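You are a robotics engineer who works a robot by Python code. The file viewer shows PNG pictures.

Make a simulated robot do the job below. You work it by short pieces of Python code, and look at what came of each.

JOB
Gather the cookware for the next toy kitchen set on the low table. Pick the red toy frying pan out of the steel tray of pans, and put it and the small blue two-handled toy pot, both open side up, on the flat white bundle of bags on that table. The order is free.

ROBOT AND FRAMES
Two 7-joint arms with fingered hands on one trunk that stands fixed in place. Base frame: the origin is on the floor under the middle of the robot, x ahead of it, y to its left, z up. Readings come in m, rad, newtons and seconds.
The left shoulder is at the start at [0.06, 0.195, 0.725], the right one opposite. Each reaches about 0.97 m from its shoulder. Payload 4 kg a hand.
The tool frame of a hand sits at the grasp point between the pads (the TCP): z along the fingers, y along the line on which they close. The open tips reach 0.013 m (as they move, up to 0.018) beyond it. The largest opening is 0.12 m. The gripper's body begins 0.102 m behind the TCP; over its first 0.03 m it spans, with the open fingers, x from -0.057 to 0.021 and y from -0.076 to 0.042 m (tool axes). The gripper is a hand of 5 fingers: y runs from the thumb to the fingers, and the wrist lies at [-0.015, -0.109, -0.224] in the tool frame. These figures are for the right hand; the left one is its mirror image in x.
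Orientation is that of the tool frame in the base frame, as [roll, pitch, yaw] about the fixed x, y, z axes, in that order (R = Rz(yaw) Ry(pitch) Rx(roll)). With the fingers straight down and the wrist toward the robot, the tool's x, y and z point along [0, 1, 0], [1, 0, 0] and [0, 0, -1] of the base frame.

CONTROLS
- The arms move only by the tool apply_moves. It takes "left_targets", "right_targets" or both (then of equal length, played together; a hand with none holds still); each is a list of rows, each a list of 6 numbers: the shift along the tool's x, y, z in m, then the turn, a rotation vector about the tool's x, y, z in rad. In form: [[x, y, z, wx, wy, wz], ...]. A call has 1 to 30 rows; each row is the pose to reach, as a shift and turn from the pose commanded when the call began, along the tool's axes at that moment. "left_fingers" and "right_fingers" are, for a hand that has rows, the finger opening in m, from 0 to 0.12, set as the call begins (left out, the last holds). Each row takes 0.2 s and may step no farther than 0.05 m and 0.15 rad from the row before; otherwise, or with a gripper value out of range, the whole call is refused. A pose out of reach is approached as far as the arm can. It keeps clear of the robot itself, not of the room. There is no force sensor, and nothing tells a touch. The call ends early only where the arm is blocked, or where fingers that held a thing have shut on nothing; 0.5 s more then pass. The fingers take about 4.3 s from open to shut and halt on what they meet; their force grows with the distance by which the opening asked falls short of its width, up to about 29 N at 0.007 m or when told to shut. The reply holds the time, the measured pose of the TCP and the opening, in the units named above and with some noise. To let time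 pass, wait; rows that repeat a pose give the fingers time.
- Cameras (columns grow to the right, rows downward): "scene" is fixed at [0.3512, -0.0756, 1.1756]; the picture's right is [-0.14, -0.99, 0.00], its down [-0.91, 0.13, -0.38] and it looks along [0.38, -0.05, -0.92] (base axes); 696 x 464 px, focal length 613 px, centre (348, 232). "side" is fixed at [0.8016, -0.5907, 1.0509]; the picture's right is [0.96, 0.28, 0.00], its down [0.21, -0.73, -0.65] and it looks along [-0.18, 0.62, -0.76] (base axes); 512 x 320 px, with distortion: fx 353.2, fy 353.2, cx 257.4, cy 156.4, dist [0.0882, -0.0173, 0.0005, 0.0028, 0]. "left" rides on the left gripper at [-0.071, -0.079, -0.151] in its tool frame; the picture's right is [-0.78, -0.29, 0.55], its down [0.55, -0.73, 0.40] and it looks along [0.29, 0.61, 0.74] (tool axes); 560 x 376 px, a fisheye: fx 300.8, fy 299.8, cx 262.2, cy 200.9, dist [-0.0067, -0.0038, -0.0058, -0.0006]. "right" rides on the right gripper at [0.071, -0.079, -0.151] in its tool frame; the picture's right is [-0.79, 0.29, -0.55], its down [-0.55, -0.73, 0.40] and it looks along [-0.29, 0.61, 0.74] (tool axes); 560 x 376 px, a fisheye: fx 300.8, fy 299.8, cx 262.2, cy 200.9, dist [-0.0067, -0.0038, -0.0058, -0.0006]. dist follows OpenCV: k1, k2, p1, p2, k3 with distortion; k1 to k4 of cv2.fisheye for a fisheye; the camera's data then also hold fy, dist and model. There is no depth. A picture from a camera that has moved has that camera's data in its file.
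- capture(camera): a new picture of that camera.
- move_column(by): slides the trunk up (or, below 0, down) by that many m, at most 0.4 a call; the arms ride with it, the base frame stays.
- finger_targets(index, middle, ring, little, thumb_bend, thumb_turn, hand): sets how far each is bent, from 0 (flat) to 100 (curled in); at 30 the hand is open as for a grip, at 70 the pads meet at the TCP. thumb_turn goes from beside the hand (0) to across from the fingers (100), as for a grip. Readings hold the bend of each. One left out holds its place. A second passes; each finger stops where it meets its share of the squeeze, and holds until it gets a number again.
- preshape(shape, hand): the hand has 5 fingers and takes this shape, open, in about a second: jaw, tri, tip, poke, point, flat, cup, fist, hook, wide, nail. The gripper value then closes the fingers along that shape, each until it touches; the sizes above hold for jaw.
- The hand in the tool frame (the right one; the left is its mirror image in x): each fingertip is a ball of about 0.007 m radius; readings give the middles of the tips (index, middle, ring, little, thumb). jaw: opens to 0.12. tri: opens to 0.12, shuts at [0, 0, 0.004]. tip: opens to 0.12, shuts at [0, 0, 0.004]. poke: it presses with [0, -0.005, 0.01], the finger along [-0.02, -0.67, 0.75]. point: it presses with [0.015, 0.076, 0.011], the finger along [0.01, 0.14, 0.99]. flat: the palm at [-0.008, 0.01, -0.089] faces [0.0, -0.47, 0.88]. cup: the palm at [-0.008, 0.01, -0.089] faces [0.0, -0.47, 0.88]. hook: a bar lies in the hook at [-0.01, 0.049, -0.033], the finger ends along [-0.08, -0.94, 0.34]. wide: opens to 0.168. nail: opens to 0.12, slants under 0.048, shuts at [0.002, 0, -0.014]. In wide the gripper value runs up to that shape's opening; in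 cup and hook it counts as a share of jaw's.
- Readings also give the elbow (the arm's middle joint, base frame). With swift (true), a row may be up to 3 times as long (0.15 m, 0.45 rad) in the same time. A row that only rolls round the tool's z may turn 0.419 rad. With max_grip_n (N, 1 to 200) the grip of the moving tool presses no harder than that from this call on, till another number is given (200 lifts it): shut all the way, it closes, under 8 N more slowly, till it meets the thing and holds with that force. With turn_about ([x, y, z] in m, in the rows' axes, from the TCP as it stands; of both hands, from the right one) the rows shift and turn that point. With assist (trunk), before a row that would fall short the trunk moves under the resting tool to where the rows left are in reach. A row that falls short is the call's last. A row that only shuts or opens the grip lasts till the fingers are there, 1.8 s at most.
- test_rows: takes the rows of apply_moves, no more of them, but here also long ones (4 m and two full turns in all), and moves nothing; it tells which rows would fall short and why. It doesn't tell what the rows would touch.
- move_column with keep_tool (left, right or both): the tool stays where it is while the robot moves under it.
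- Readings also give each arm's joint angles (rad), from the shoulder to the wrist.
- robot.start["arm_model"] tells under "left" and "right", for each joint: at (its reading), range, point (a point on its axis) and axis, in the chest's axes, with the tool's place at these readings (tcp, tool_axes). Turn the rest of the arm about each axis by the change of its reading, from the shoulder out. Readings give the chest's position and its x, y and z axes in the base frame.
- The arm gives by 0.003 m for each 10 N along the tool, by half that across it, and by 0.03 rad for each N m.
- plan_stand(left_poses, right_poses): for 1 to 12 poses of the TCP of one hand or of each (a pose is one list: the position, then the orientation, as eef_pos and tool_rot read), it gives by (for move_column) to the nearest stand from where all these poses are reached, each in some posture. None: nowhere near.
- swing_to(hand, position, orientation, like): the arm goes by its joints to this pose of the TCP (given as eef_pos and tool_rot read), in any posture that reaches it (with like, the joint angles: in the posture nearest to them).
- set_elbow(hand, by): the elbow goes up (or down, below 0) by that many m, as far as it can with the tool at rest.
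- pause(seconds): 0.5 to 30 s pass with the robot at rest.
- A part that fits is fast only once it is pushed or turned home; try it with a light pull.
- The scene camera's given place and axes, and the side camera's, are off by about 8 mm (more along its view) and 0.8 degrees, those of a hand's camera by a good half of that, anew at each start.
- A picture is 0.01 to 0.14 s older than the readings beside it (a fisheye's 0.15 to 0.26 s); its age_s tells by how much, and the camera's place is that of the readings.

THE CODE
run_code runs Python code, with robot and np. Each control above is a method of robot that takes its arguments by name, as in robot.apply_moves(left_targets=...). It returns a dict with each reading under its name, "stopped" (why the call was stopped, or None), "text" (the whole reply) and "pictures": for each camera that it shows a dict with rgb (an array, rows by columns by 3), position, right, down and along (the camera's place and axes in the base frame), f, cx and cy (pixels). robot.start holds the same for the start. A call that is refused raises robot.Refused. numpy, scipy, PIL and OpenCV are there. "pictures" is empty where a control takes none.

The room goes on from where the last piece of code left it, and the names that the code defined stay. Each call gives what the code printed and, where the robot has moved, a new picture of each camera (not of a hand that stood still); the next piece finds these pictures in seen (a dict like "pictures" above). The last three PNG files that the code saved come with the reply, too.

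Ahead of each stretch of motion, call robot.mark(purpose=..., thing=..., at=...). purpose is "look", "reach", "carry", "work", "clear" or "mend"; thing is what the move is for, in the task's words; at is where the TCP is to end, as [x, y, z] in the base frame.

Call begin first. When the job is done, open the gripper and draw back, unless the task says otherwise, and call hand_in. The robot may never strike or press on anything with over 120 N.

Request:
begin()

```text
The code runs in /workdir/runs/start0.
t: 0.0
left_eef_pos: [0.5887, 0.169, 0.5765]
left_tool_rot: [-3.14, 0.0, 1.572]
left_width: 0.1197
left_shape: jaw
left_bend: [30.0, 30.0, 30.0, 30.0, 30.0, 97.0]
left_fingertips: [[-0.0063, 0.0665, 0.0045], [0.0109, 0.0664, 0.0051], [0.0277, 0.0681, 0.0], [0.043, 0.0687, -0.0181], [0.0007, -0.0668, 0.002]]
left_joint angles: [-0.972, 0.637, -0.908, 2.04, 0.236, 0.098, -0.026]
left_elbow: [0.2125, 0.1277, 1.0373]
right_eef_pos: [0.5132, -0.3742, 0.5841]
right_tool_rot: [-3.141, 0.0, 1.57]
right_width: 0.1199
right_shape: jaw
right_bend: [30.0, 30.0, 30.0, 30.0, 30.0, 97.0]
right_fingertips: [[0.0065, 0.0667, 0.0055], [-0.0101, 0.0672, 0.0058], [-0.0276, 0.068, -0.0003], [-0.0422, 0.0692, -0.0178], [-0.001, -0.0671, 0.002]]
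right_joint angles: [-0.449, 0.173, -0.747, 2.171, -0.012, 0.127, -0.354]
right_elbow: [0.1478, -0.2972, 1.0529]
trunk travel left (down, up): [-0.147, 0.443]
chest position: [-0.001, -0.0007, 0.7257]
chest axes: [[1.0, -0.0002, -0.0017], [0.0002, 1.0, 0.0007], [0.0017, -0.0007, 1.0]]
at 0 s; pictures: scene, right, left, side
```

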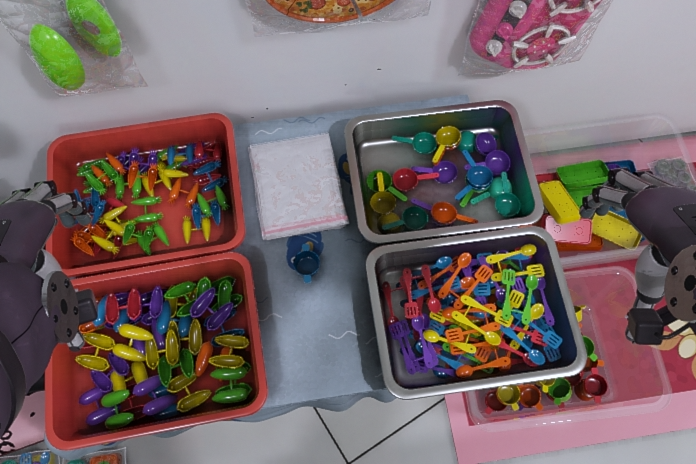

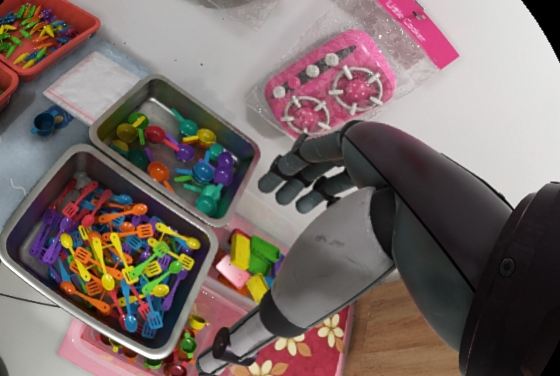

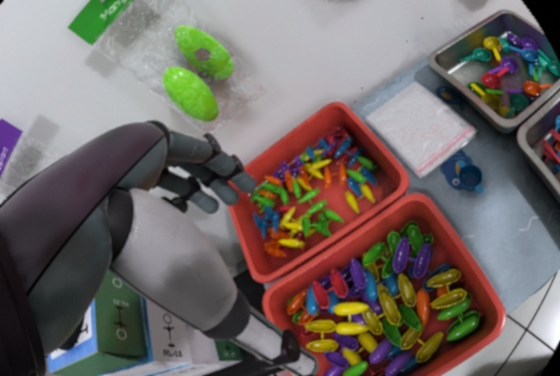

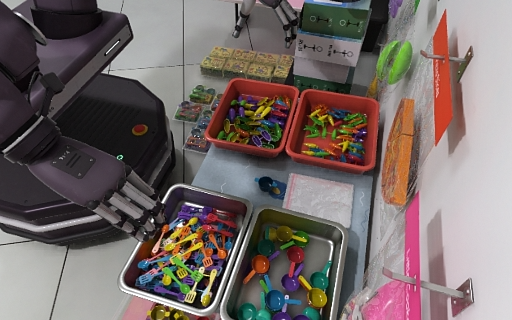

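```python
from PIL import Image
import cv2
S=robot.start
print(S.keys())
for k,p in S['pictures'].items():
    print(k,{a:b for a,b in p.items() if a!='rgb'})
print(S['arm_model'])
def crop(p,box,s,name):
    im=Image.fromarray(p['rgb'] if isinstance(p,dict) else p).crop(box)
    im=im.resize((im.width*s,im.height*s),Image.BICUBIC); im.save(name)
P=S['pictures']
crop(P['scene'],(335,90,555,260),5,'a.png')
crop(P['scene'],(230,120,380,300),6,'b.png')
crop(P['side'],(215,160,375,320),6,'c.png')
```

```text
dict_keys(['stopped', 'text', 't', 'left_eef_pos', 'left_tool_rot', 'left_width', 'left_shape', 'left_bend', 'left_fingertips', 'left_joint angles', 'left_elbow', 'right_eef_pos', 'right_tool_rot', 'right_width', 'right_shape', 'right_bend', 'right_fingertips', 'right_joint angles', 'right_elbow', 'trunk travel left (down, up)', 'chest position', 'chest axes', 'pictures', 'arm_model'])
scene {'position': array([ 0.3512, -0.0756,  1.1756]), 'right': array([-0.1417, -0.9899,  0.    ]), 'down': array([-0.9143,  0.1309, -0.3834]), 'along': array([ 0.3795, -0.0543, -0.9236]), 'f': 612.9, 'cx': 348.0, 'cy': 232.0, 'age_s': 0.093}
right {'position': array([ 0.4337, -0.3019,  0.7337]), 'right': array([ 0.2909, -0.7862,  0.5451]), 'down': array([-0.7368, -0.5475, -0.3966]), 'along': array([ 0.6103, -0.2863, -0.7386]), 'f': 300.8, 'cx': 262.2, 'cy': 200.9, 'fy': 299.8, 'dist': array([-0.0067, -0.0038, -0.0058, -0.0006]), 'model': 'fisheye', 'age_s': 0.235}
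left {'position': array([0.5078, 0.0975, 0.7275]), 'right': array([-0.2915, -0.7845, -0.5473]), 'down': array([-0.7351,  0.5498, -0.3967]), 'along': array([ 0.6121,  0.2867, -0.737 ]), 'f': 300.8, 'cx': 262.2, 'cy': 200.9, 'fy': 299.8, 'dist': array([-0.0067, -0.0038, -0.0058, -0.0006]), 'model': 'fisheye', 'age_s': 0.236}
side {'position': array([ 0.8016, -0.5907,  1.0509]), 'right': array([0.9605, 0.2784, 0.    ]), 'down': array([ 0.2114, -0.7294, -0.6506]), 'along': array([-0.1811,  0.6249, -0.7594]), 'f': 353.2, 'cx': 257.4, 'cy': 156.4, 'fy': 353.2, 'dist': array([ 0.0882, -0.0173,  0.0005,  0.0028,  0.    ]), 'model': 'radial', 'age_s': 0.086}
{'left': {'at': [-0.97215, 0.63722, -0.90827, 2.04046, 0.23562, 0.09809, -0.02688], 'range': [[-2.25147, 2.25147], [-1.46608, 2.05949], [-2.56563, 2.56563], [0.03491, 2.56563], [-2.86234, 2.86234], [-2.00713, 2.00713], [-3.00197, 3.00197]], 'point': [[0.0591, 0.138, -0.1558], [0.0588, 0.1951, 0.0003], [0.0941, 0.1755, 0.0979], [0.2114, 0.1264, 0.3125], [0.3153, 0.1188, 0.2544], [0.4772, 0.1841, 0.0767], [0.5195, 0.184, 0.0208]], 'axis': [[-0.0016, 0.3435, 0.9392], [0.8264, 0.5293, -0.1922], [-0.3337, 0.1854, -0.9243], [0.1507, 0.9784, 0.1418], [-0.6787, -0.0019, 0.7344], [-0.0212, 0.9996, -0.017], [-0.6036, 0.0008, 0.7973]], 'slides': [False, False, False, False, False, False, False], 'tcp': [0.5863, 0.1689, -0.1468], 'tool_axes': [[0.0002, 1.0, -0.0008], [1.0, -0.0002, 0.0022], [0.0022, -0.0008, -1.0]]}, 'right': {'at': [-0.44925, 0.17244, -0.74735, 2.17206, -0.01187, 0.12758, -0.35378], 'range': [[-2.25147, 2.25147], [-1.46608, 2.05949], [-2.56563, 2.56563], [0.03491, 2.56563], [-2.86234, 2.86234], [-2.00713, 2.00713], [-3.00197, 3.00197]], 'point': [[0.0591, -0.1373, -0.1556], [0.0588, -0.1941, 0.0005], [0.075, -0.2224, 0.1011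], [0.1484, -0.2972, 0.3275], [0.2518, -0.3156, 0.271], [0.4008, -0.3872, 0.0846], [0.4431, -0.3872, 0.0288]], 'axis': [[0.0016, 0.3423, -0.9396], [-0.4348, 0.8464, 0.3076], [0.1531, -0.2672, 0.9514], [0.2843, 0.934, 0.2165], [0.6939, -0.0446, -0.7187], [0.2764, 0.9381, 0.2087], [0.6037, -0.0005, -0.7972]], 'slides': [False, False, False, False, False, False, False], 'tcp': [0.51, -0.3723, -0.1388], 'tool_axes': [[0.0002, 1.0, -0.0005], [1.0, -0.0002, 0.0024], [0.0024, -0.0005, -1.0]]}}
at 0 s; pictures: a.png, b.png, c.png
```

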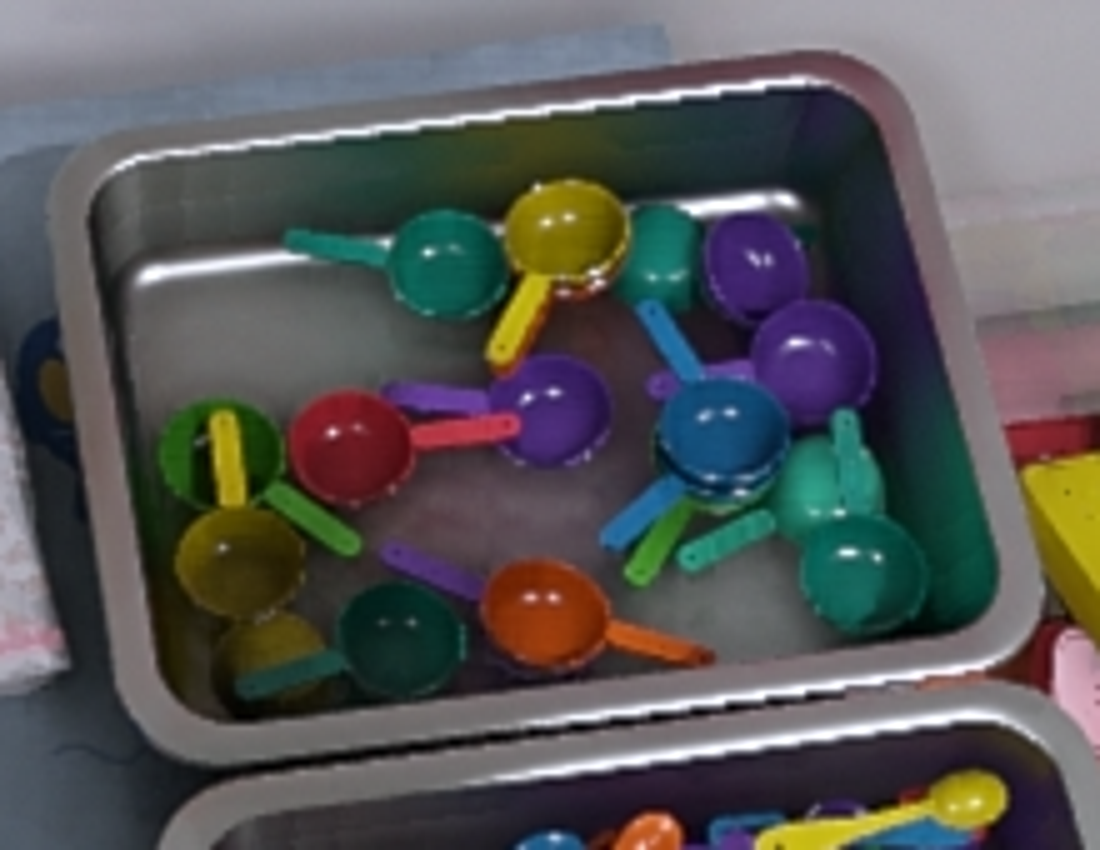

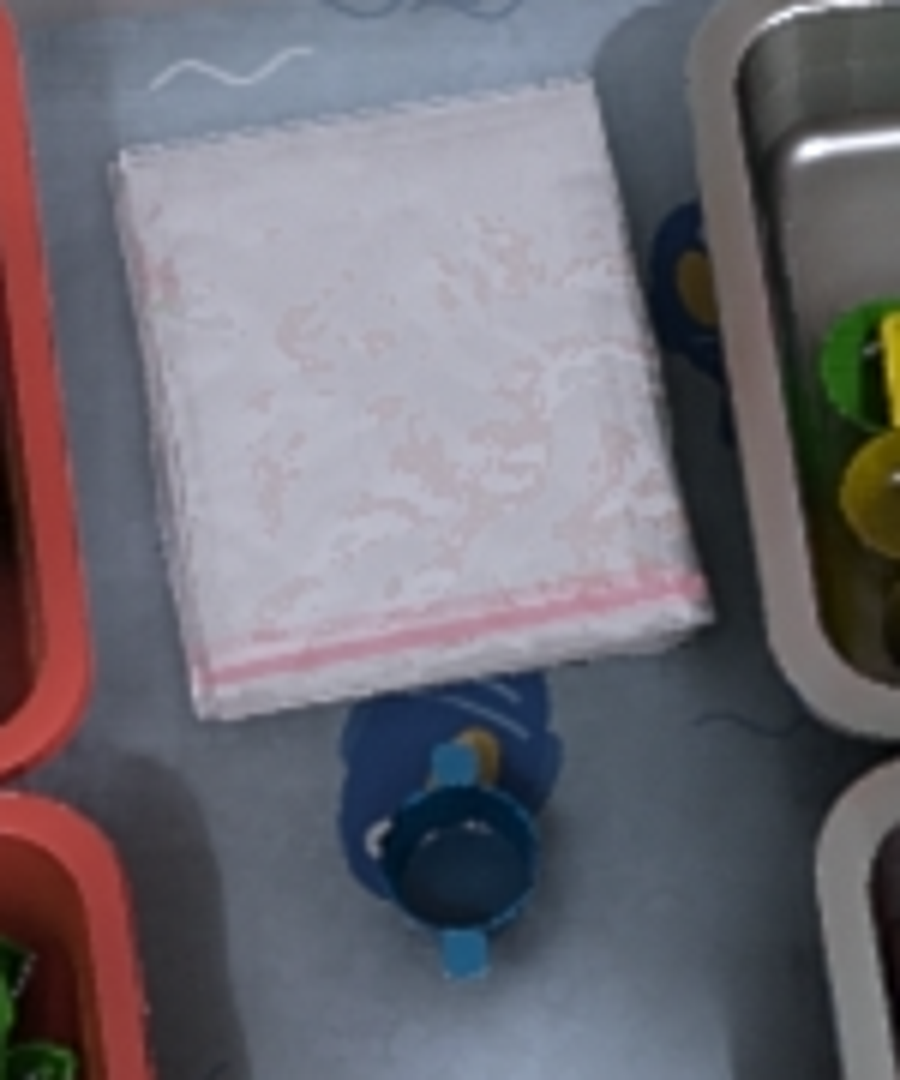

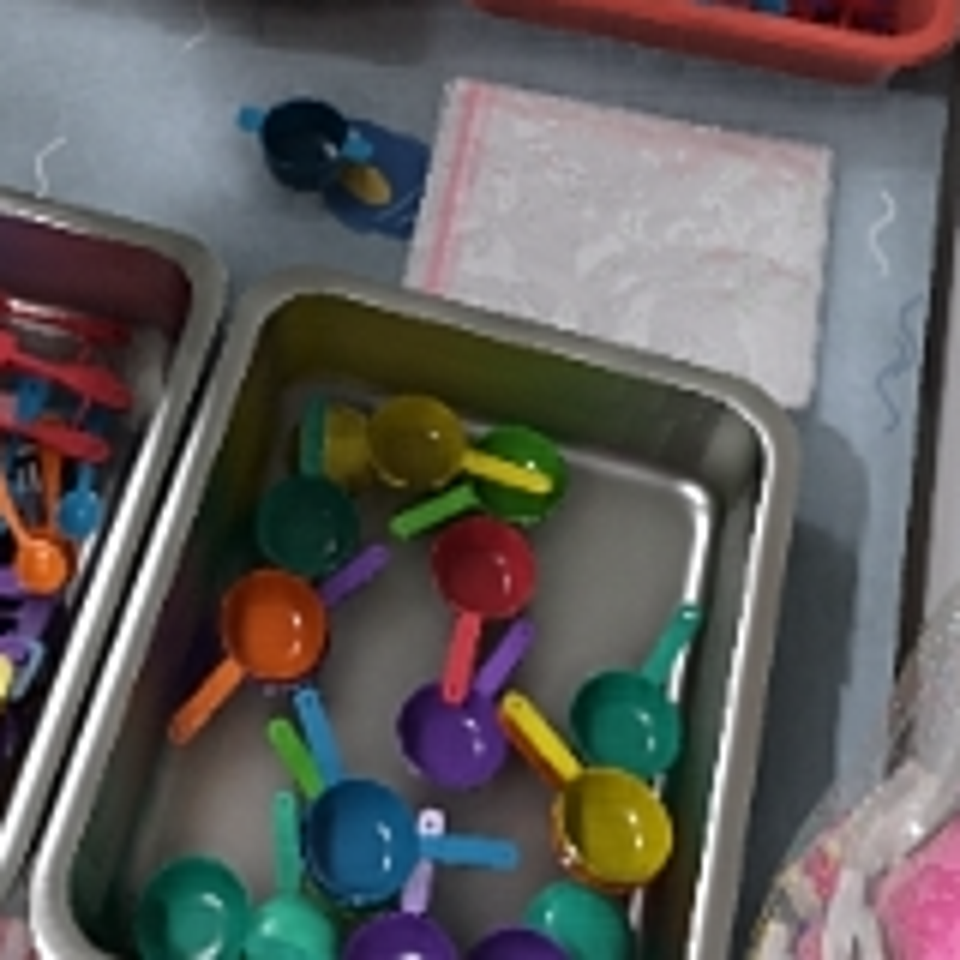

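```python
from scipy.spatial.transform import Rotation as Rot
from scipy.optimize import least_squares
def camR(p):
    M=np.array([p['right'],p['down'],p['along']]).T
    u,s,vt=np.linalg.svd(M); return u@vt
def K(p): return np.array([[p['f'],0,p['cx']],[0,p.get('fy',p['f']),p['cy']],[0,0,1.]])
def ray(p,uv):
    uv=np.array(uv,float).reshape(1,1,2)
    m=p.get('model')
    if m=='fisheye': n=cv2.fisheye.undistortPoints(uv,K(p),np.array(p['dist'],float)).ravel()
    elif m=='radial': n=cv2.undistortPoints(uv,K(p),np.array(p['dist'],float)).ravel()
    else: n=np.array([(uv[0,0,0]-p['cx'])/p['f'],(uv[0,0,1]-p['cy'])/p['f']])
    d=camR(p)@np.array([n[0],n[1],1]); return np.array(p['position'],float),d/np.linalg.norm(d)
def proj(p,X):
    X=np.array(X,float).reshape(-1,3)
    c=(X-np.array(p['position']))@camR(p)
    m=p.get('model')
    if m=='fisheye':
        r=np.hypot(c[:,0],c[:,1]); th=np.arctan2(r,c[:,2]); k=p['dist']
        td=th*(1+k[0]*th**2+k[1]*th**4+k[2]*th**6+k[3]*th**8)
        return np.c_[p['f']*td*c[:,0]/r+p['cx'],p['fy']*td*c[:,1]/r+p['cy']]
    d=np.array(p['dist'],float) if m=='radial' else np.zeros(5)
    return cv2.projectPoints(c,np.zeros(3),np.zeros(3),K(p),d)[0].reshape(-1,2)
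def tri(obs):
    A=np.zeros((3,3));b=np.zeros(3)
    for p,uv in obs:
        o,d=ray(p,uv); M=np.eye(3)-np.outer(d,d); A+=M;b+=M@o
    X=np.linalg.solve(A,b)
    return X,[np.round(proj(p,X)[0]-np.array(uv),1) for p,uv in obs]
def onz(p,uv,z):
    o,d=ray(p,uv); return o+d*(z-o[2])/d[2]
def uc(box,s,x,y): return ((x+.5)/s-.5+box[0],(y+.5)/s-.5+box[1])
np.set_printoptions(precision=4,suppress=True)
A=lambda x,y:(P['scene'],uc((335,90),5,x,y))
B=lambda x,y:(P['scene'],uc((230,120),6,x,y))
C=lambda x,y:(P['side'],uc((215,160),6,x,y))
for n,o in dict(redc=[A(353,447),C(484,567)],redtip=[A(512,426),C(455,694)],orc=[A(546,612),C(274,624)],ytip=[A(222,417),C(543,485)],gtip=[A(352,545),C(398,528)],
  h1=[B(455,765),C(357,148)],h2=[B(465,952),C(250,118)],b1=[B(122,152),C(832,150)],b2=[B(197,718),C(455,78)],).items():
    print(n,*tri(o))
crop(P['right'],(20,40,220,230),5,'a.png')
crop(P['left'],(360,10,560,210),5,'b.png')
```

```text
redc [ 0.7851 -0.23    0.3072] [array([0.2, 0.2]), array([ 0.2, -0.1])]
redtip [ 0.7847 -0.2808  0.3093] [array([0., 0.]), array([ 0., -0.])]
orc [ 0.7168 -0.277   0.3154] [array([-0., -0.]), array([-0.,  0.])]
ytip [ 0.8005 -0.1909  0.3078] [array([0.6, 0.6]), array([ 0.5, -0.3])]
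gtip [ 0.7511 -0.2237  0.3069] [array([0.3, 0.3]), array([ 0.3, -0.1])]
h1 [ 0.6923 -0.0591  0.3084] [array([-0.1, -0.1]), array([-0.1,  0. ])]
h2 [ 0.6431 -0.0557  0.3072] [array([-0.1, -0.1]), array([-0.1,  0. ])]
b1 [0.8903 0.0105 0.293 ] [array([0.5, 0.6]), array([ 0.4, -0.2])]
b2 [0.7226 0.0061 0.2883] [array([0., 0.]), array([ 0., -0.])]
at 0 s; pictures: a.png, b.png
```

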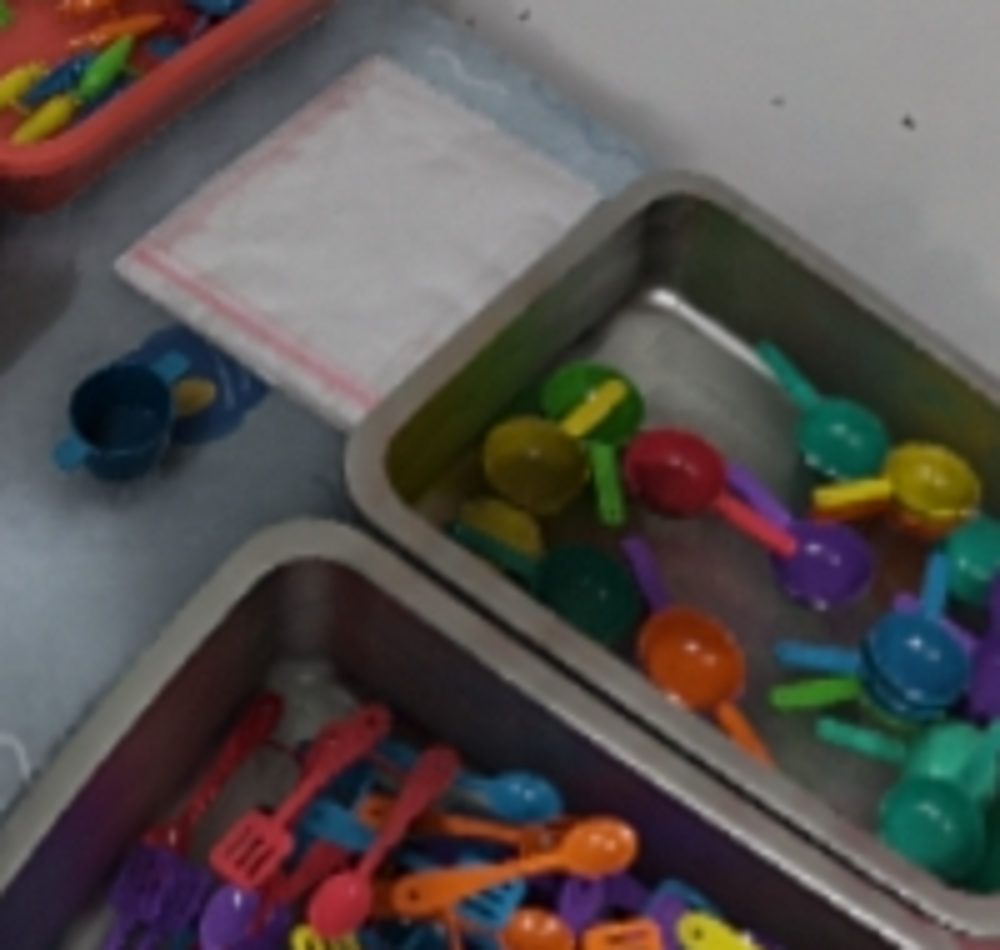

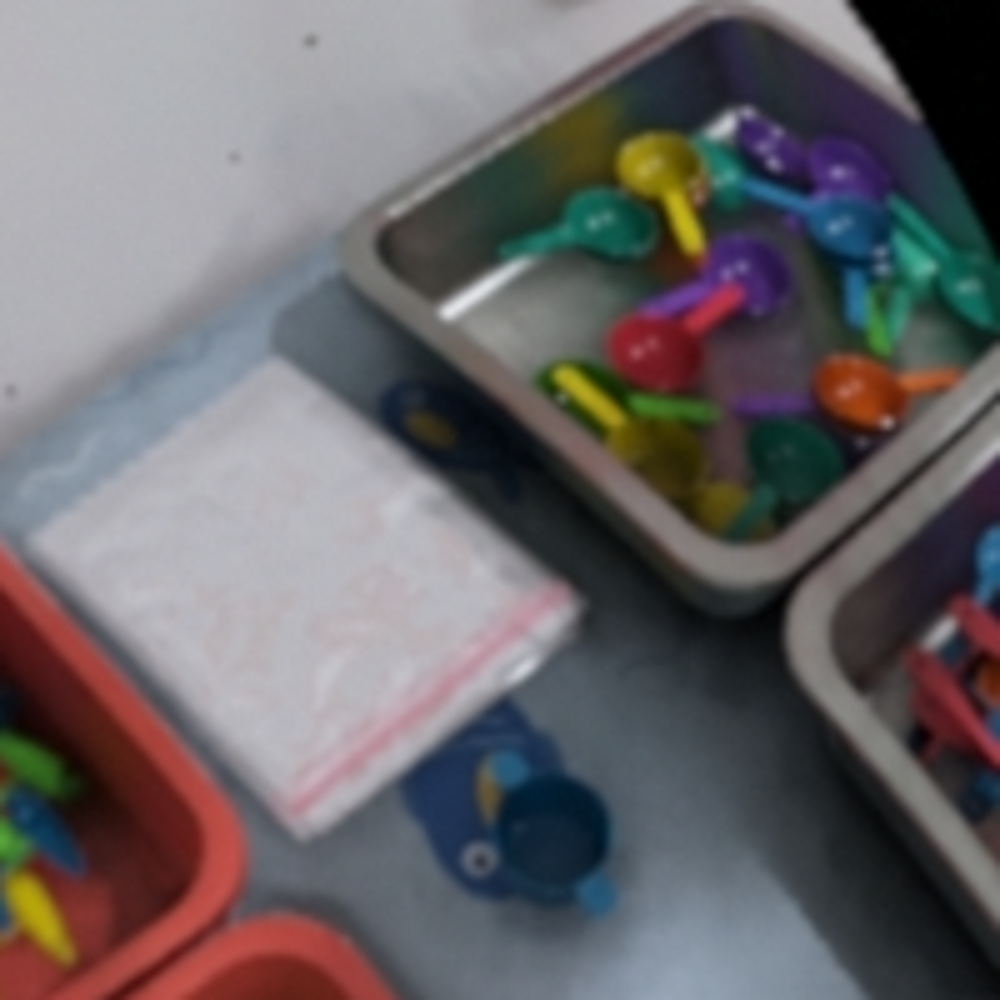

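```python
def avg(cam,n=6):
    ps=[robot.capture(camera=cam)['pictures'][cam] for i in range(n)]
    p=dict(ps[0]); p['rgb']=np.mean([q['rgb'].astype(float) for q in ps],0).round().astype(np.uint8)
    for k in ['position','right','down','along']: p[k]=np.mean([q[k] for q in ps],0)
    return p
P0={c:avg(c) for c in ['scene','side','left','right']}
for c in P0: print(c,P0[c]['position'],P0[c]['along'])
D=lambda x,y:('right',uc((20,40),5,x,y))
E=lambda x,y:('left',uc((360,10),5,x,y))
A=lambda x,y:('scene',uc((335,90),5,x,y))
B=lambda x,y:('scene',uc((230,120),6,x,y))
C=lambda x,y:('side',uc((215,160),6,x,y))
OBS=dict(redc=[A(353,447),C(484,567),D(677,470)],redtip=[A(512,426),C(455,694),D(790,548),E(738,295)],orc=[A(546,612),C(274,624),D(692,657),E(860,387)],
 ytip=[A(222,417),C(543,485),D(618,388),E(565,375)],gtip=[A(352,545),C(398,528),D(613,517),E(710,410)],
  h1=[B(455,765),C(357,148),D(171,366),E(510,770)],h2=[B(465,952),C(250,118),D(68,455),E(597,895)],b1=[B(122,152),C(832,150),D(376,57),E(30,540)],b2=[B(197,718),C(455,78),D(115,265),E(305,838)],
  b3=[B(590,80),E(278,358)],b4=[B(714,622),E(583,603)],
  ttip=[A(293,238),C(690,610),D(765,349),E(508,250)],ptip=[A(392,551),C(381,555),D(635,546),E(740,405)],
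  y2tip=[A(500,358),C(512,702),D(820,495),E(695,250)],btip=[A(608,540),C(305,695),D(783,654),E(858,320)],g2tip=[A(637,577),C(279,727),D(780,697),E(882,347)])
def adj(p,v):
    q=dict(p); R=Rot.from_rotvec(v[3:]).as_matrix()@camR(p)
    q['position']=np.array(p['position'])+v[:3]; q['right'],q['down'],q['along']=R.T; return q
def BA(OBS,PP,sig):
    cams=list(PP); names=list(OBS)
    X0=np.array([tri([(PP[c],uv) for c,uv in OBS[n]])[0] for n in names])
    def res(x):
        Q={c:adj(PP[c],x[6*i:6*i+6]) for i,c in enumerate(cams)}
        X=x[6*len(cams):].reshape(-1,3); r=[]
        for j,n in enumerate(names):
            for c,uv in OBS[n]: r+=list((proj(Q[c],X[j])[0]-uv)/0.6)
        for i,c in enumerate(cams): r+=list(x[6*i:6*i+3]/sig[c][0])+list(x[6*i+3:6*i+6]/sig[c][1])
        return np.array(r)
    s=least_squares(res,np.r_[np.zeros(6*len(cams)),X0.ravel()],loss='soft_l1',x_scale=0.01)
    Q={c:adj(PP[c],s.x[6*i:6*i+6]) for i,c in enumerate(cams)}
    for i,c in enumerate(cams): print(c,s.x[6*i:6*i+6])
    X=dict(zip(names,s.x[6*len(cams):].reshape(-1,3)))
    for n in names: print(n,X[n],[np.round(proj(Q[c],X[n])[0]-uv,1) for c,uv in OBS[n]])
    return Q,X
sig=dict(scene=(0.006,0.009),side=(0.006,0.009),left=(0.003,0.005),right=(0.003,0.005))
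Q,X=BA(OBS,P0,sig)
crop(P0['scene'],(360,140,460,230),10,'a.png')
crop(P0['side'],(260,215,340,300),12,'b.png')
crop(P0['right'],(110,95,210,185),10,'c.png')
```

```text
scene [ 0.3512 -0.0756  1.1756] [ 0.3795 -0.0543 -0.9236]
side [ 0.8016 -0.5907  1.0509] [-0.1811  0.6249 -0.7594]
left [0.5078 0.0975 0.7275] [ 0.6121  0.2867 -0.737 ]
right [ 0.4337 -0.3019  0.7337] [ 0.6103 -0.2863 -0.7386]
scene [ 0.0037 -0.0004 -0.0077  0.0031  0.0025 -0.0051]
side [ 0.0007 -0.0013  0.0014 -0.0017 -0.0011  0.0013]
left [-0.0011  0.0011 -0.001   0.0003  0.0036  0.0022]
right [ 0.0001 -0.0006  0.0022  0.001  -0.0069 -0.0019]
redc [ 0.7854 -0.2291  0.2999] [array([-0.1, -0. ]), array([-0.1, -0. ]), array([0.1, 0. ])]
redtip [ 0.7847 -0.2803  0.3003] [array([-0.1,  0.2]), array([-0.5,  0.4]), array([-0.2, -0. ]), array([-0.5, -0.6])]
orc [ 0.7168 -0.276   0.3076] [array([-0.2, -0.1]), array([-0.1, -0. ]), array([ 0.2, -0.1]), array([0.2, 0.2])]
ytip [ 0.8009 -0.1902  0.3008] [array([0.3, 0.4]), array([ 0.2, -0. ]), array([-0.1, -0.1]), array([-0.3, -0.1])]
gtip [ 0.7515 -0.2225  0.3002] [array([-0.1, -0.1]), array([ 0.3, -0.2]), array([0.3, 0. ]), array([0.4, 0.3])]
h1 [ 0.6923 -0.0586  0.3043] [array([-0. , -0.1]), array([-0.1,  0. ]), array([-0.3,  0.3]), array([-0.2, -0.3])]
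h2 [ 0.6432 -0.0549  0.3025] [array([-0.1,  0.1]), array([0. , 0.1]), array([ 0.1, -0.1]), array([ 0.1, -0. ])]
b1 [0.8907 0.0108 0.2878] [array([-0.2,  0.4]), array([-0. ,  0.2]), array([ 0.7, -0.5]), array([0.1, 0.1])]
b2 [0.7227 0.0052 0.2868] [array([ 0.4, -0.7]), array([-0.1, -0.2]), array([-0.5,  0.2]), array([-0.2,  0.2])]
b3 [ 0.8957 -0.1198  0.287 ] [array([-0.1, -0.1]), array([0.2, 0.1])]
b4 [ 0.7309 -0.13    0.2848] [array([-0.2, -0.8]), array([0.6, 0.5])]
ttip [ 0.8622 -0.2236  0.3011] [array([0.1, 0.4]), array([ 0.4, -0.1]), array([ 0.4, -0.3]), array([0.1, 0.2])]
ptip [ 0.7475 -0.2349  0.2989] [array([0.1, 0.3]), array([ 0.1, -0. ]), array([ 0.1, -0.1]), array([-0.2, -0.1])]
y2tip [ 0.8056 -0.2793  0.3085] [array([-0.3, -0.1]), array([ 0. , -0.2]), array([0. , 0.9]), array([ 0. , -0.3])]
btip [ 0.7354 -0.2999  0.3125] [array([0.6, 0.1]), array([0.1, 0.1]), array([-0.4, -0.4]), array([-0. ,  0.1])]
g2tip [ 0.7277 -0.3085  0.3001] [array([-0. , -0.2]), array([-0.2, -0. ]), array([-0.1,  0.2]), array([-0.2, -0.1])]
at 0 s; pictures: a.png, b.png, c.png
```

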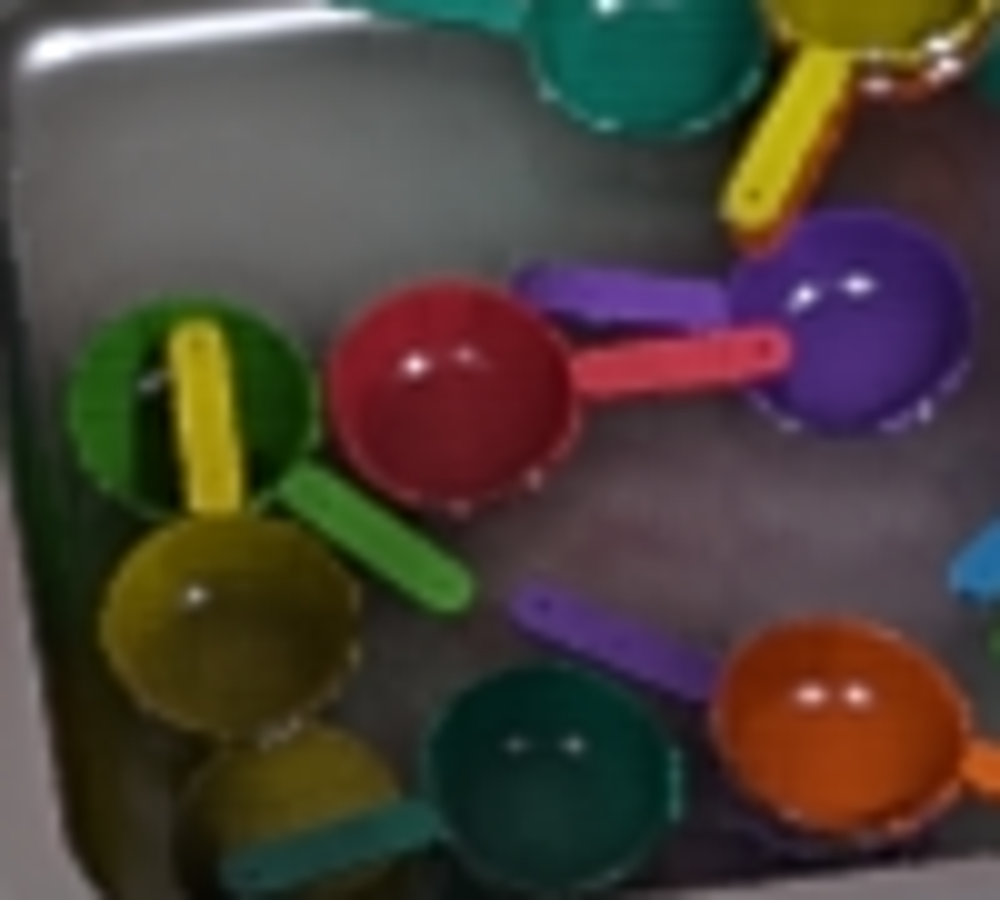

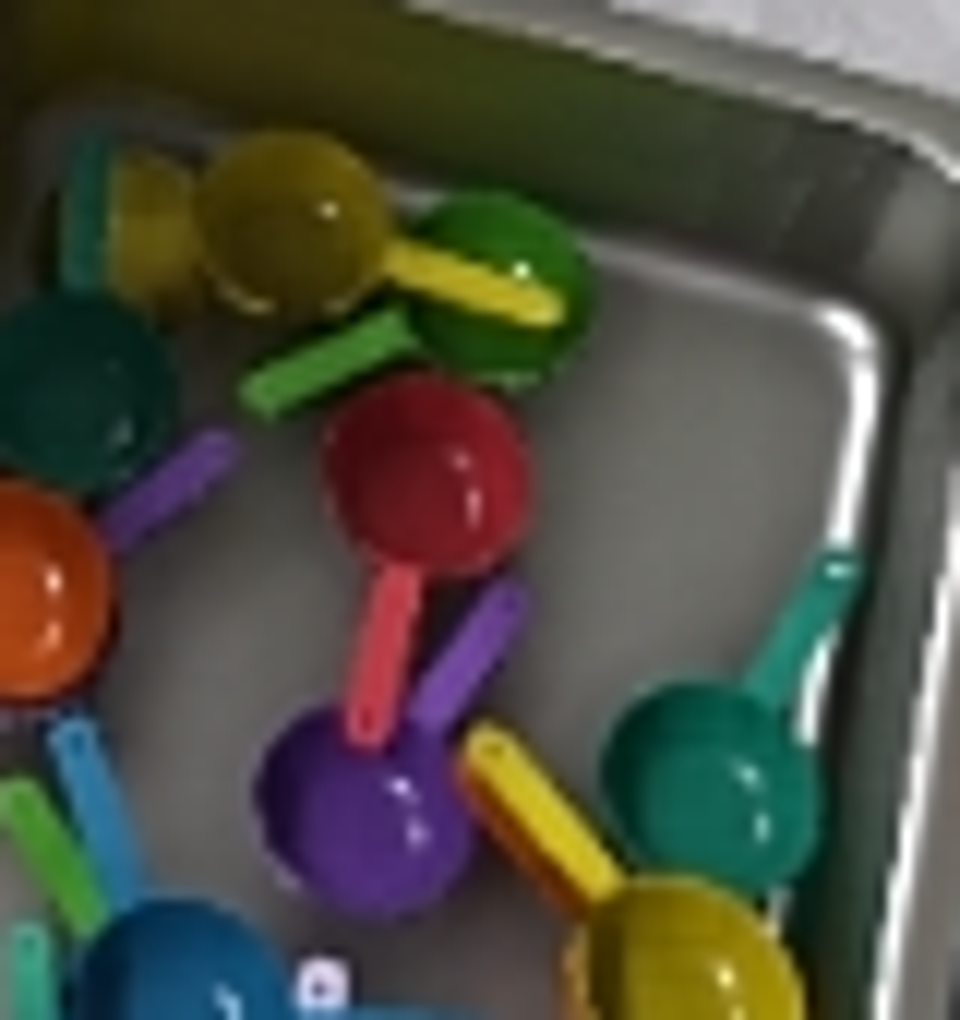

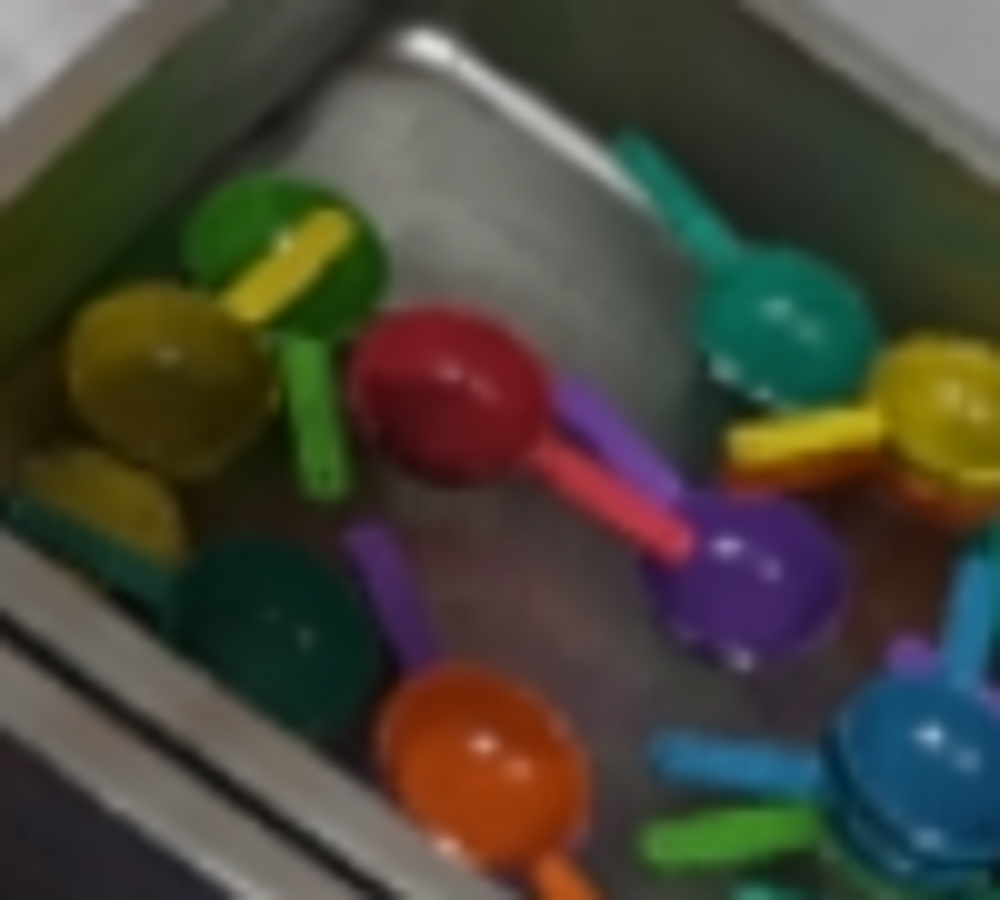

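```python
def T(*obs): return tri([(Q[c],uv) for c,uv in obs])
print('fin',T(B(478,758),C(365,184),D(193,397)))
print('eye',T(B(379,838),E(480,861)))
print('fin2',T(B(699,285),E(432,428)))
print('sq',T(B(245,80),C(874,236),D(468,82)))
print('wallspot',T(('scene',(350,96)),D(908,122),E(310,41)))
print('wallspot2',T(('scene',(324,94.5)),D(778,101),E(235,157)))
def ortho(p,z,xr,yr,res=0.0004,grid=0.02):
    xs=np.arange(xr[1],xr[0],-res); ys=np.arange(yr[1],yr[0],-res)
    YY,XX=np.meshgrid(ys,xs)
    uv=proj(p,np.c_[XX.ravel(),YY.ravel(),np.full(XX.size,z)]).astype(np.float32)
    im=cv2.remap(p['rgb'],uv[:,0].reshape(XX.shape),uv[:,1].reshape(XX.shape),cv2.INTER_CUBIC)
    im=(255*(im/255.)**0.75).astype(np.uint8)
    o=im.copy()
    for x in np.arange(np.ceil(xr[0]/grid)*grid,xr[1],grid):
        r=int(round((xr[1]-x)/res)); cv2.line(o,(0,r),(im.shape[1],r),(255,255,255),1); 
    for y in np.arange(np.ceil(yr[0]/grid)*grid,yr[1],grid):
        c=int(round((yr[1]-y)/res)); cv2.line(o,(c,0),(c,im.shape[0]),(255,255,255),1); 
    im=cv2.addWeighted(im,.75,o,.25,0)
    for x in np.arange(np.ceil(xr[0]/grid)*grid,xr[1],grid):
        cv2.putText(im,'%.2f'%x,(2,int((xr[1]-x)/res)-2),0,.4,(255,255,255),1)
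    for y in np.arange(np.ceil(yr[0]/grid)*grid,yr[1],grid):
        cv2.putText(im,'%.2f'%y,(int((yr[1]-y)/res)+2,12),0,.4,(255,255,255),1)
    return im
Image.fromarray(ortho(Q['scene'],0.300,(0.6,0.95),(-0.45,0.05))).save('a.png')
ims=[np.hstack([ortho(Q[c],z,(0.6,0.95),(-0.47,-0.10),res=0.001,grid=0.05) for c in ['scene','side','right']]) for z in [0.34,0.36,0.38]]
Image.fromarray(np.vstack(ims)).save('b.png')
crop(P0['side'],(250,0,512,320),3,'c.png')
```

```text
fin (array([ 0.6988, -0.0648,  0.2877]), [array([0.3, 0.5]), array([0.1, 0.2]), array([-0.1, -0.5])])
eye (array([ 0.6815, -0.0368,  0.2864]), [array([0.1, 0.4]), array([-0.2, -0.3])])
fin2 (array([ 0.8273, -0.1408,  0.2857]), [array([0.2, 0.4]), array([-0.3, -0.2])])
sq (array([ 0.9135, -0.0254,  0.2815]), [array([ 0.3, -0.2]), array([-0. ,  0.3]), array([-0.4, -0.3])])
wallspot (array([ 0.9158, -0.1887,  0.3842]), [array([ 18.4, -13.6]), array([-13.7,  -5.2]), array([2. , 5.1])])
wallspot2 (array([ 0.9376, -0.1437,  0.3457]), [array([13.8, -5.3]), array([-6.8, -3.4]), array([-2.1,  3.4])])
at 0 s; pictures: a.png, b.png, c.png
```

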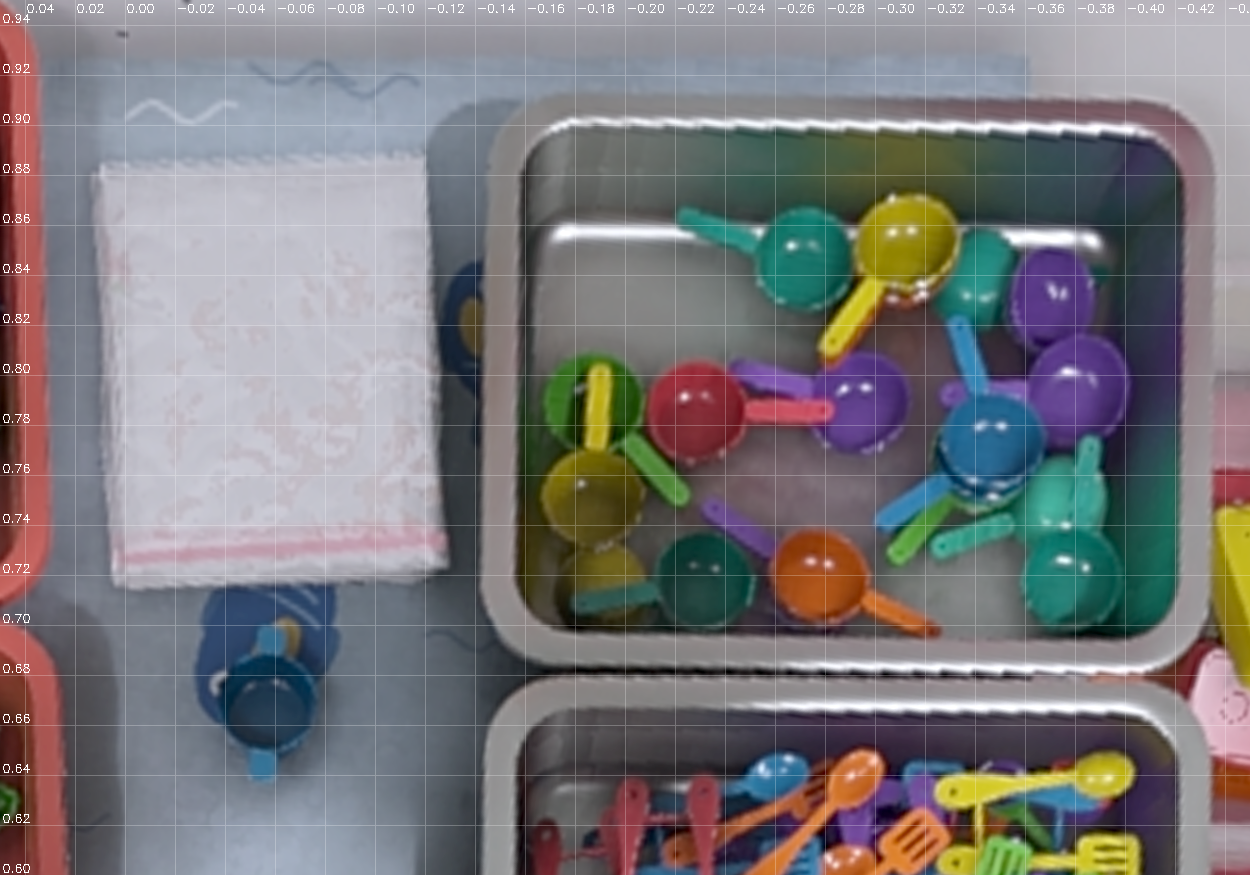

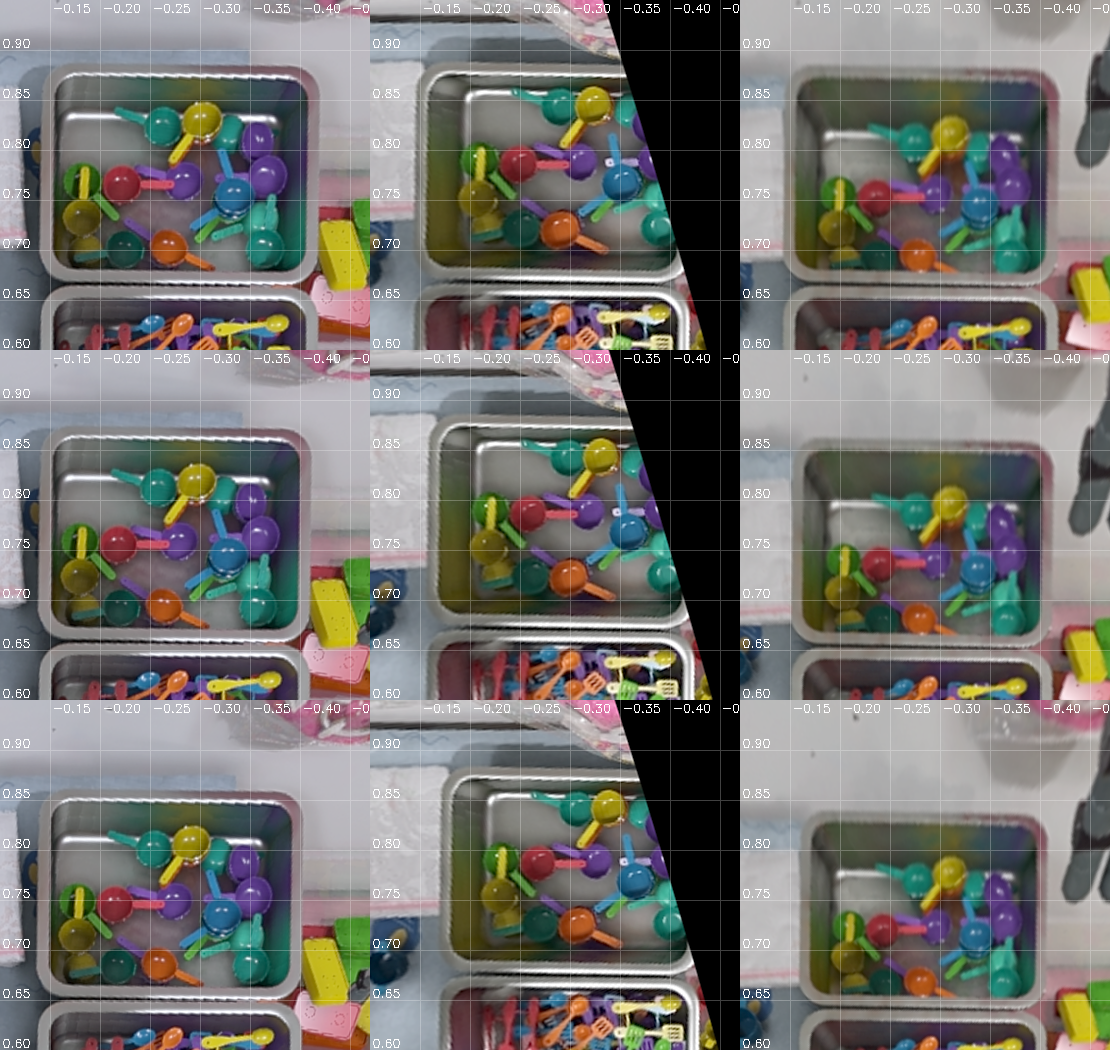

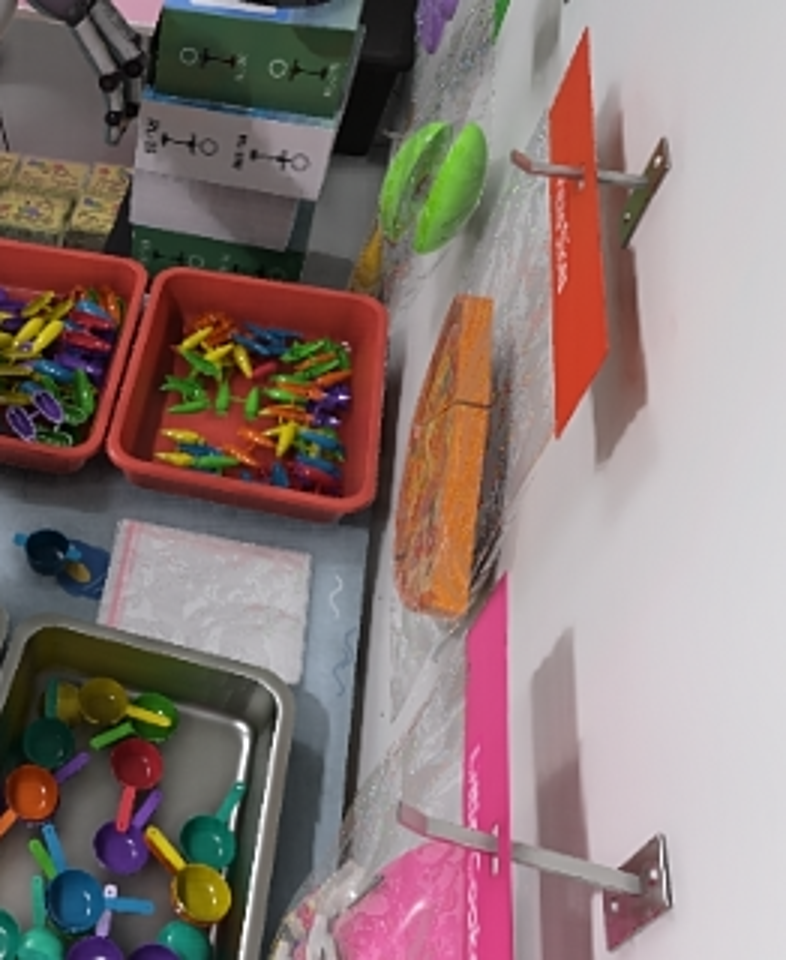

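```python
R0=np.array([[0,1,0],[1,0,0],[0,0,-1.]]).T
def Ryaw(deg): return Rot.from_euler('z',deg,degrees=True).as_matrix()@R0
def eul(R): return list(Rot.from_matrix(R).as_euler('xyz'))
def reads(n=8):
    rs=[robot.capture(camera='side') for i in range(n)]
    return rs
r=robot.capture(camera='side'); print([k for k in r])
cmd=dict(p=np.array(S['right_eef_pos']),R=Rot.from_euler('xyz',S['right_tool_rot']).as_matrix())
def bez(pts,t):
    pts=[np.array(p,float) for p in pts]
    while len(pts)>1: pts=[a*(1-t)+b*t for a,b in zip(pts,pts[1:])]
    return pts[0]
def mkrows(ctrl,R1,n,rot=(0,1),start=None):
    c=start or cmd
    p0,Rs=c['p'],c['R']; rv=Rot.from_matrix(Rs.T@R1).as_rotvec(); rows=[]; W=[]
    for i in range(1,n+1):
        u=i/n; t=0.25*u+0.75*(3*u*u-2*u**3)
        p=bez([p0]+list(ctrl),t); a=np.clip((t-rot[0])/(rot[1]-rot[0]),0,1)
        rows.append([float(v) for v in np.r_[Rs.T@(p-p0),rv*a]]); W.append(p)
    d=np.diff(np.vstack([np.zeros(6),rows]),axis=0)
    print('max step',np.linalg.norm(d[:,:3],axis=1).max().round(4),np.linalg.norm(d[:,3:],axis=1).max().round(3))
    return rows,np.array(W)
def show(r):
    print('t',r['t'],'stopped',r['stopped']); 
    for k in ['right_eef_pos','right_tool_rot','right_width','right_bend','right_fingertips','right_elbow','chest position']: print(k,r[k])
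def go(ctrl,R1,n,rot=(0,1),**kw):
    global last
    rows,W=mkrows(ctrl,R1,n,rot)
    last=robot.apply_moves(right_targets=rows,**kw)
    cmd['p']=np.array(ctrl[-1],float); cmd['R']=R1
    show(last); return last
poses=[[0.785,-0.229,0.302]+eul(Ryaw(30)),[0.82,-0.05,0.308]+eul(Ryaw(20)),[0.668,-0.057,0.302]+eul(Ryaw(75)),[0.76,-0.06,0.308]+eul(Ryaw(50))]
print(robot.plan_stand(right_poses=poses))
for q in poses:
    Rq=Rot.from_euler('xyz',q[3:]).as_matrix()
    rows,W=mkrows([[q[0],q[1],0.48],q[:3]],Rq,18)
    print(robot.test_rows(right_targets=rows)['text'])
```

```text
['stopped', 'text', 'taken', 'pictures']
{'stopped': None, 'text': 'by: -0.1', 'by': -0.1, 'pictures': {}}
max step 0.0353 0.04
every row is in reach
right fingertips at the last pose, as now bent (base frame): [[0.838, -0.189, 0.298], [0.847, -0.203, 0.298], [0.856, -0.217, 0.303], [0.864, -0.23, 0.321], [0.725, -0.261, 0.301]]
max step 0.0479 0.027
every row is in reach
right fingertips at the last pose, as now bent (base frame): [[0.879, -0.02, 0.304], [0.885, -0.036, 0.304], [0.892, -0.051, 0.309], [0.898, -0.065, 0.327], [0.755, -0.071, 0.307]]
max step 0.0392 0.1
every row is in reach
right fingertips at the last pose, as now bent (base frame): [[0.678, 0.011, 0.298], [0.694, 0.007, 0.298], [0.711, 0.003, 0.303], [0.725, 0.0, 0.321], [0.649, -0.12, 0.301]]
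max step 0.0435 0.066
every row is in reach
right fingertips at the last pose, as now bent (base frame): [[0.796, -0.003, 0.304], [0.81, -0.014, 0.304], [0.823, -0.024, 0.309], [0.835, -0.033, 0.327], [0.715, -0.11, 0.307]]
at 0 s; pictures: scene, side
```

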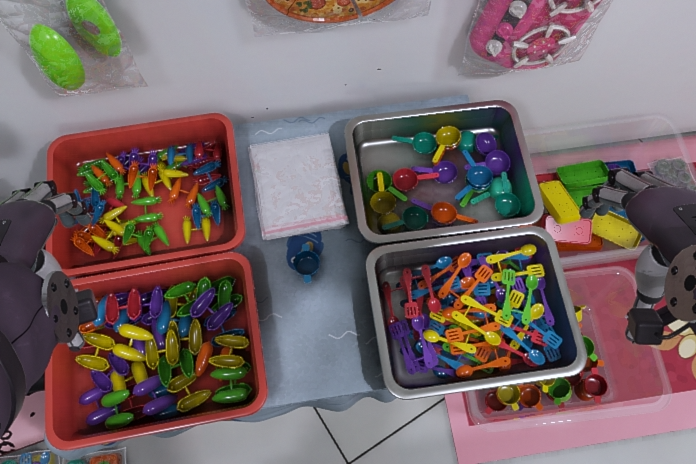

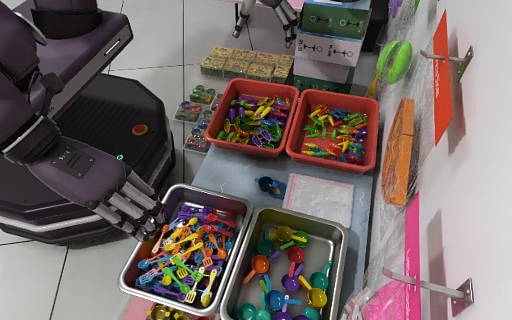

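```python
AM=S['arm_model']['right']
def fk(q,chest=np.array(S['chest position'])):
    R=np.eye(3);t=np.zeros(3)
    for qi,a0,pt,ax in zip(q,AM['at'],AM['point'],AM['axis']):
        Ri=Rot.from_rotvec(np.array(ax)*(qi-a0)).as_matrix(); pt=np.array(pt)
        t=t+R@(pt-Ri@pt); R=R@Ri
    return chest+R@np.array(AM['tcp'])+t,R@np.array(AM['tool_axes']).T
def ik(p,R,q0=AM['at']):
    def f(q):
        a,b=fk(q); return np.r_[(a-p)*100,Rot.from_matrix(b.T@R).as_rotvec()*30,(q-np.array(q0))*0.05]
    rg=np.array(AM['range']); s=least_squares(f,q0,bounds=(rg[:,0],rg[:,1])); return s.x,np.linalg.norm(s.fun[:3])/100
for q in poses+[[0.80,-0.06,0.308]+eul(Ryaw(30)),[0.81,-0.06,0.308]+eul(Ryaw(15)),[0.79,-0.08,0.308]+eul(Ryaw(45)),[0.765,-0.04,0.308]+eul(Ryaw(60))]:
    print(np.round(q,3),robot.plan_stand(right_poses=[q])['by'],*ik(np.array(q[:3]),Rot.from_euler('xyz',q[3:]).as_matrix()))
```

```text
[ 0.785 -0.229  0.302  3.142  0.     2.094] -0.1 [ 0.2202  1.3699  0.1574  0.8541 -0.0695  0.3868 -0.7958] 4.830086766744104e-06
[ 0.82  -0.05   0.308 -3.142  0.     1.92 ] -0.1 [-0.1744  1.5903 -0.1476  0.6559 -0.1747  0.327  -0.0871] 8.178103061599287e-06
[ 0.668 -0.057  0.302  3.142  0.     2.88 ] -0.1 [ 0.1669  1.2933  0.3429  1.2093 -0.0795  0.5209 -1.3627] 2.6885242112655648e-06
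[ 0.76  -0.06   0.308  3.142  0.     2.443] -0.1 [ 0.0436  1.415   0.2221  0.9036 -0.0926  0.434  -0.9207] 4.53050669890384e-06
[ 0.8   -0.06   0.308  3.142  0.     2.094] -0.1 [-0.0901  1.4932  0.0069  0.7916 -0.1426  0.3142 -0.4101] 5.796070262605622e-06
[ 0.81  -0.06   0.308  3.142  0.     1.833] -0.1 [-0.2382  1.5465 -0.2833  0.793  -0.0922  0.239   0.0237] 5.385694716526128e-06
[ 0.79  -0.08   0.308  3.142  0.     2.356] -0.1 [ 0.0338  1.5003  0.1945  0.6962 -0.0833  0.5123 -0.8641] 7.245061036352061e-06
[ 0.765 -0.04   0.308  3.142  0.     2.618] -0.1 [ 0.0174  1.5221  0.2575  0.6682 -0.043   0.6501 -1.1163] 7.73617687687894e-06
at 0 s; pictures: scene, side
```

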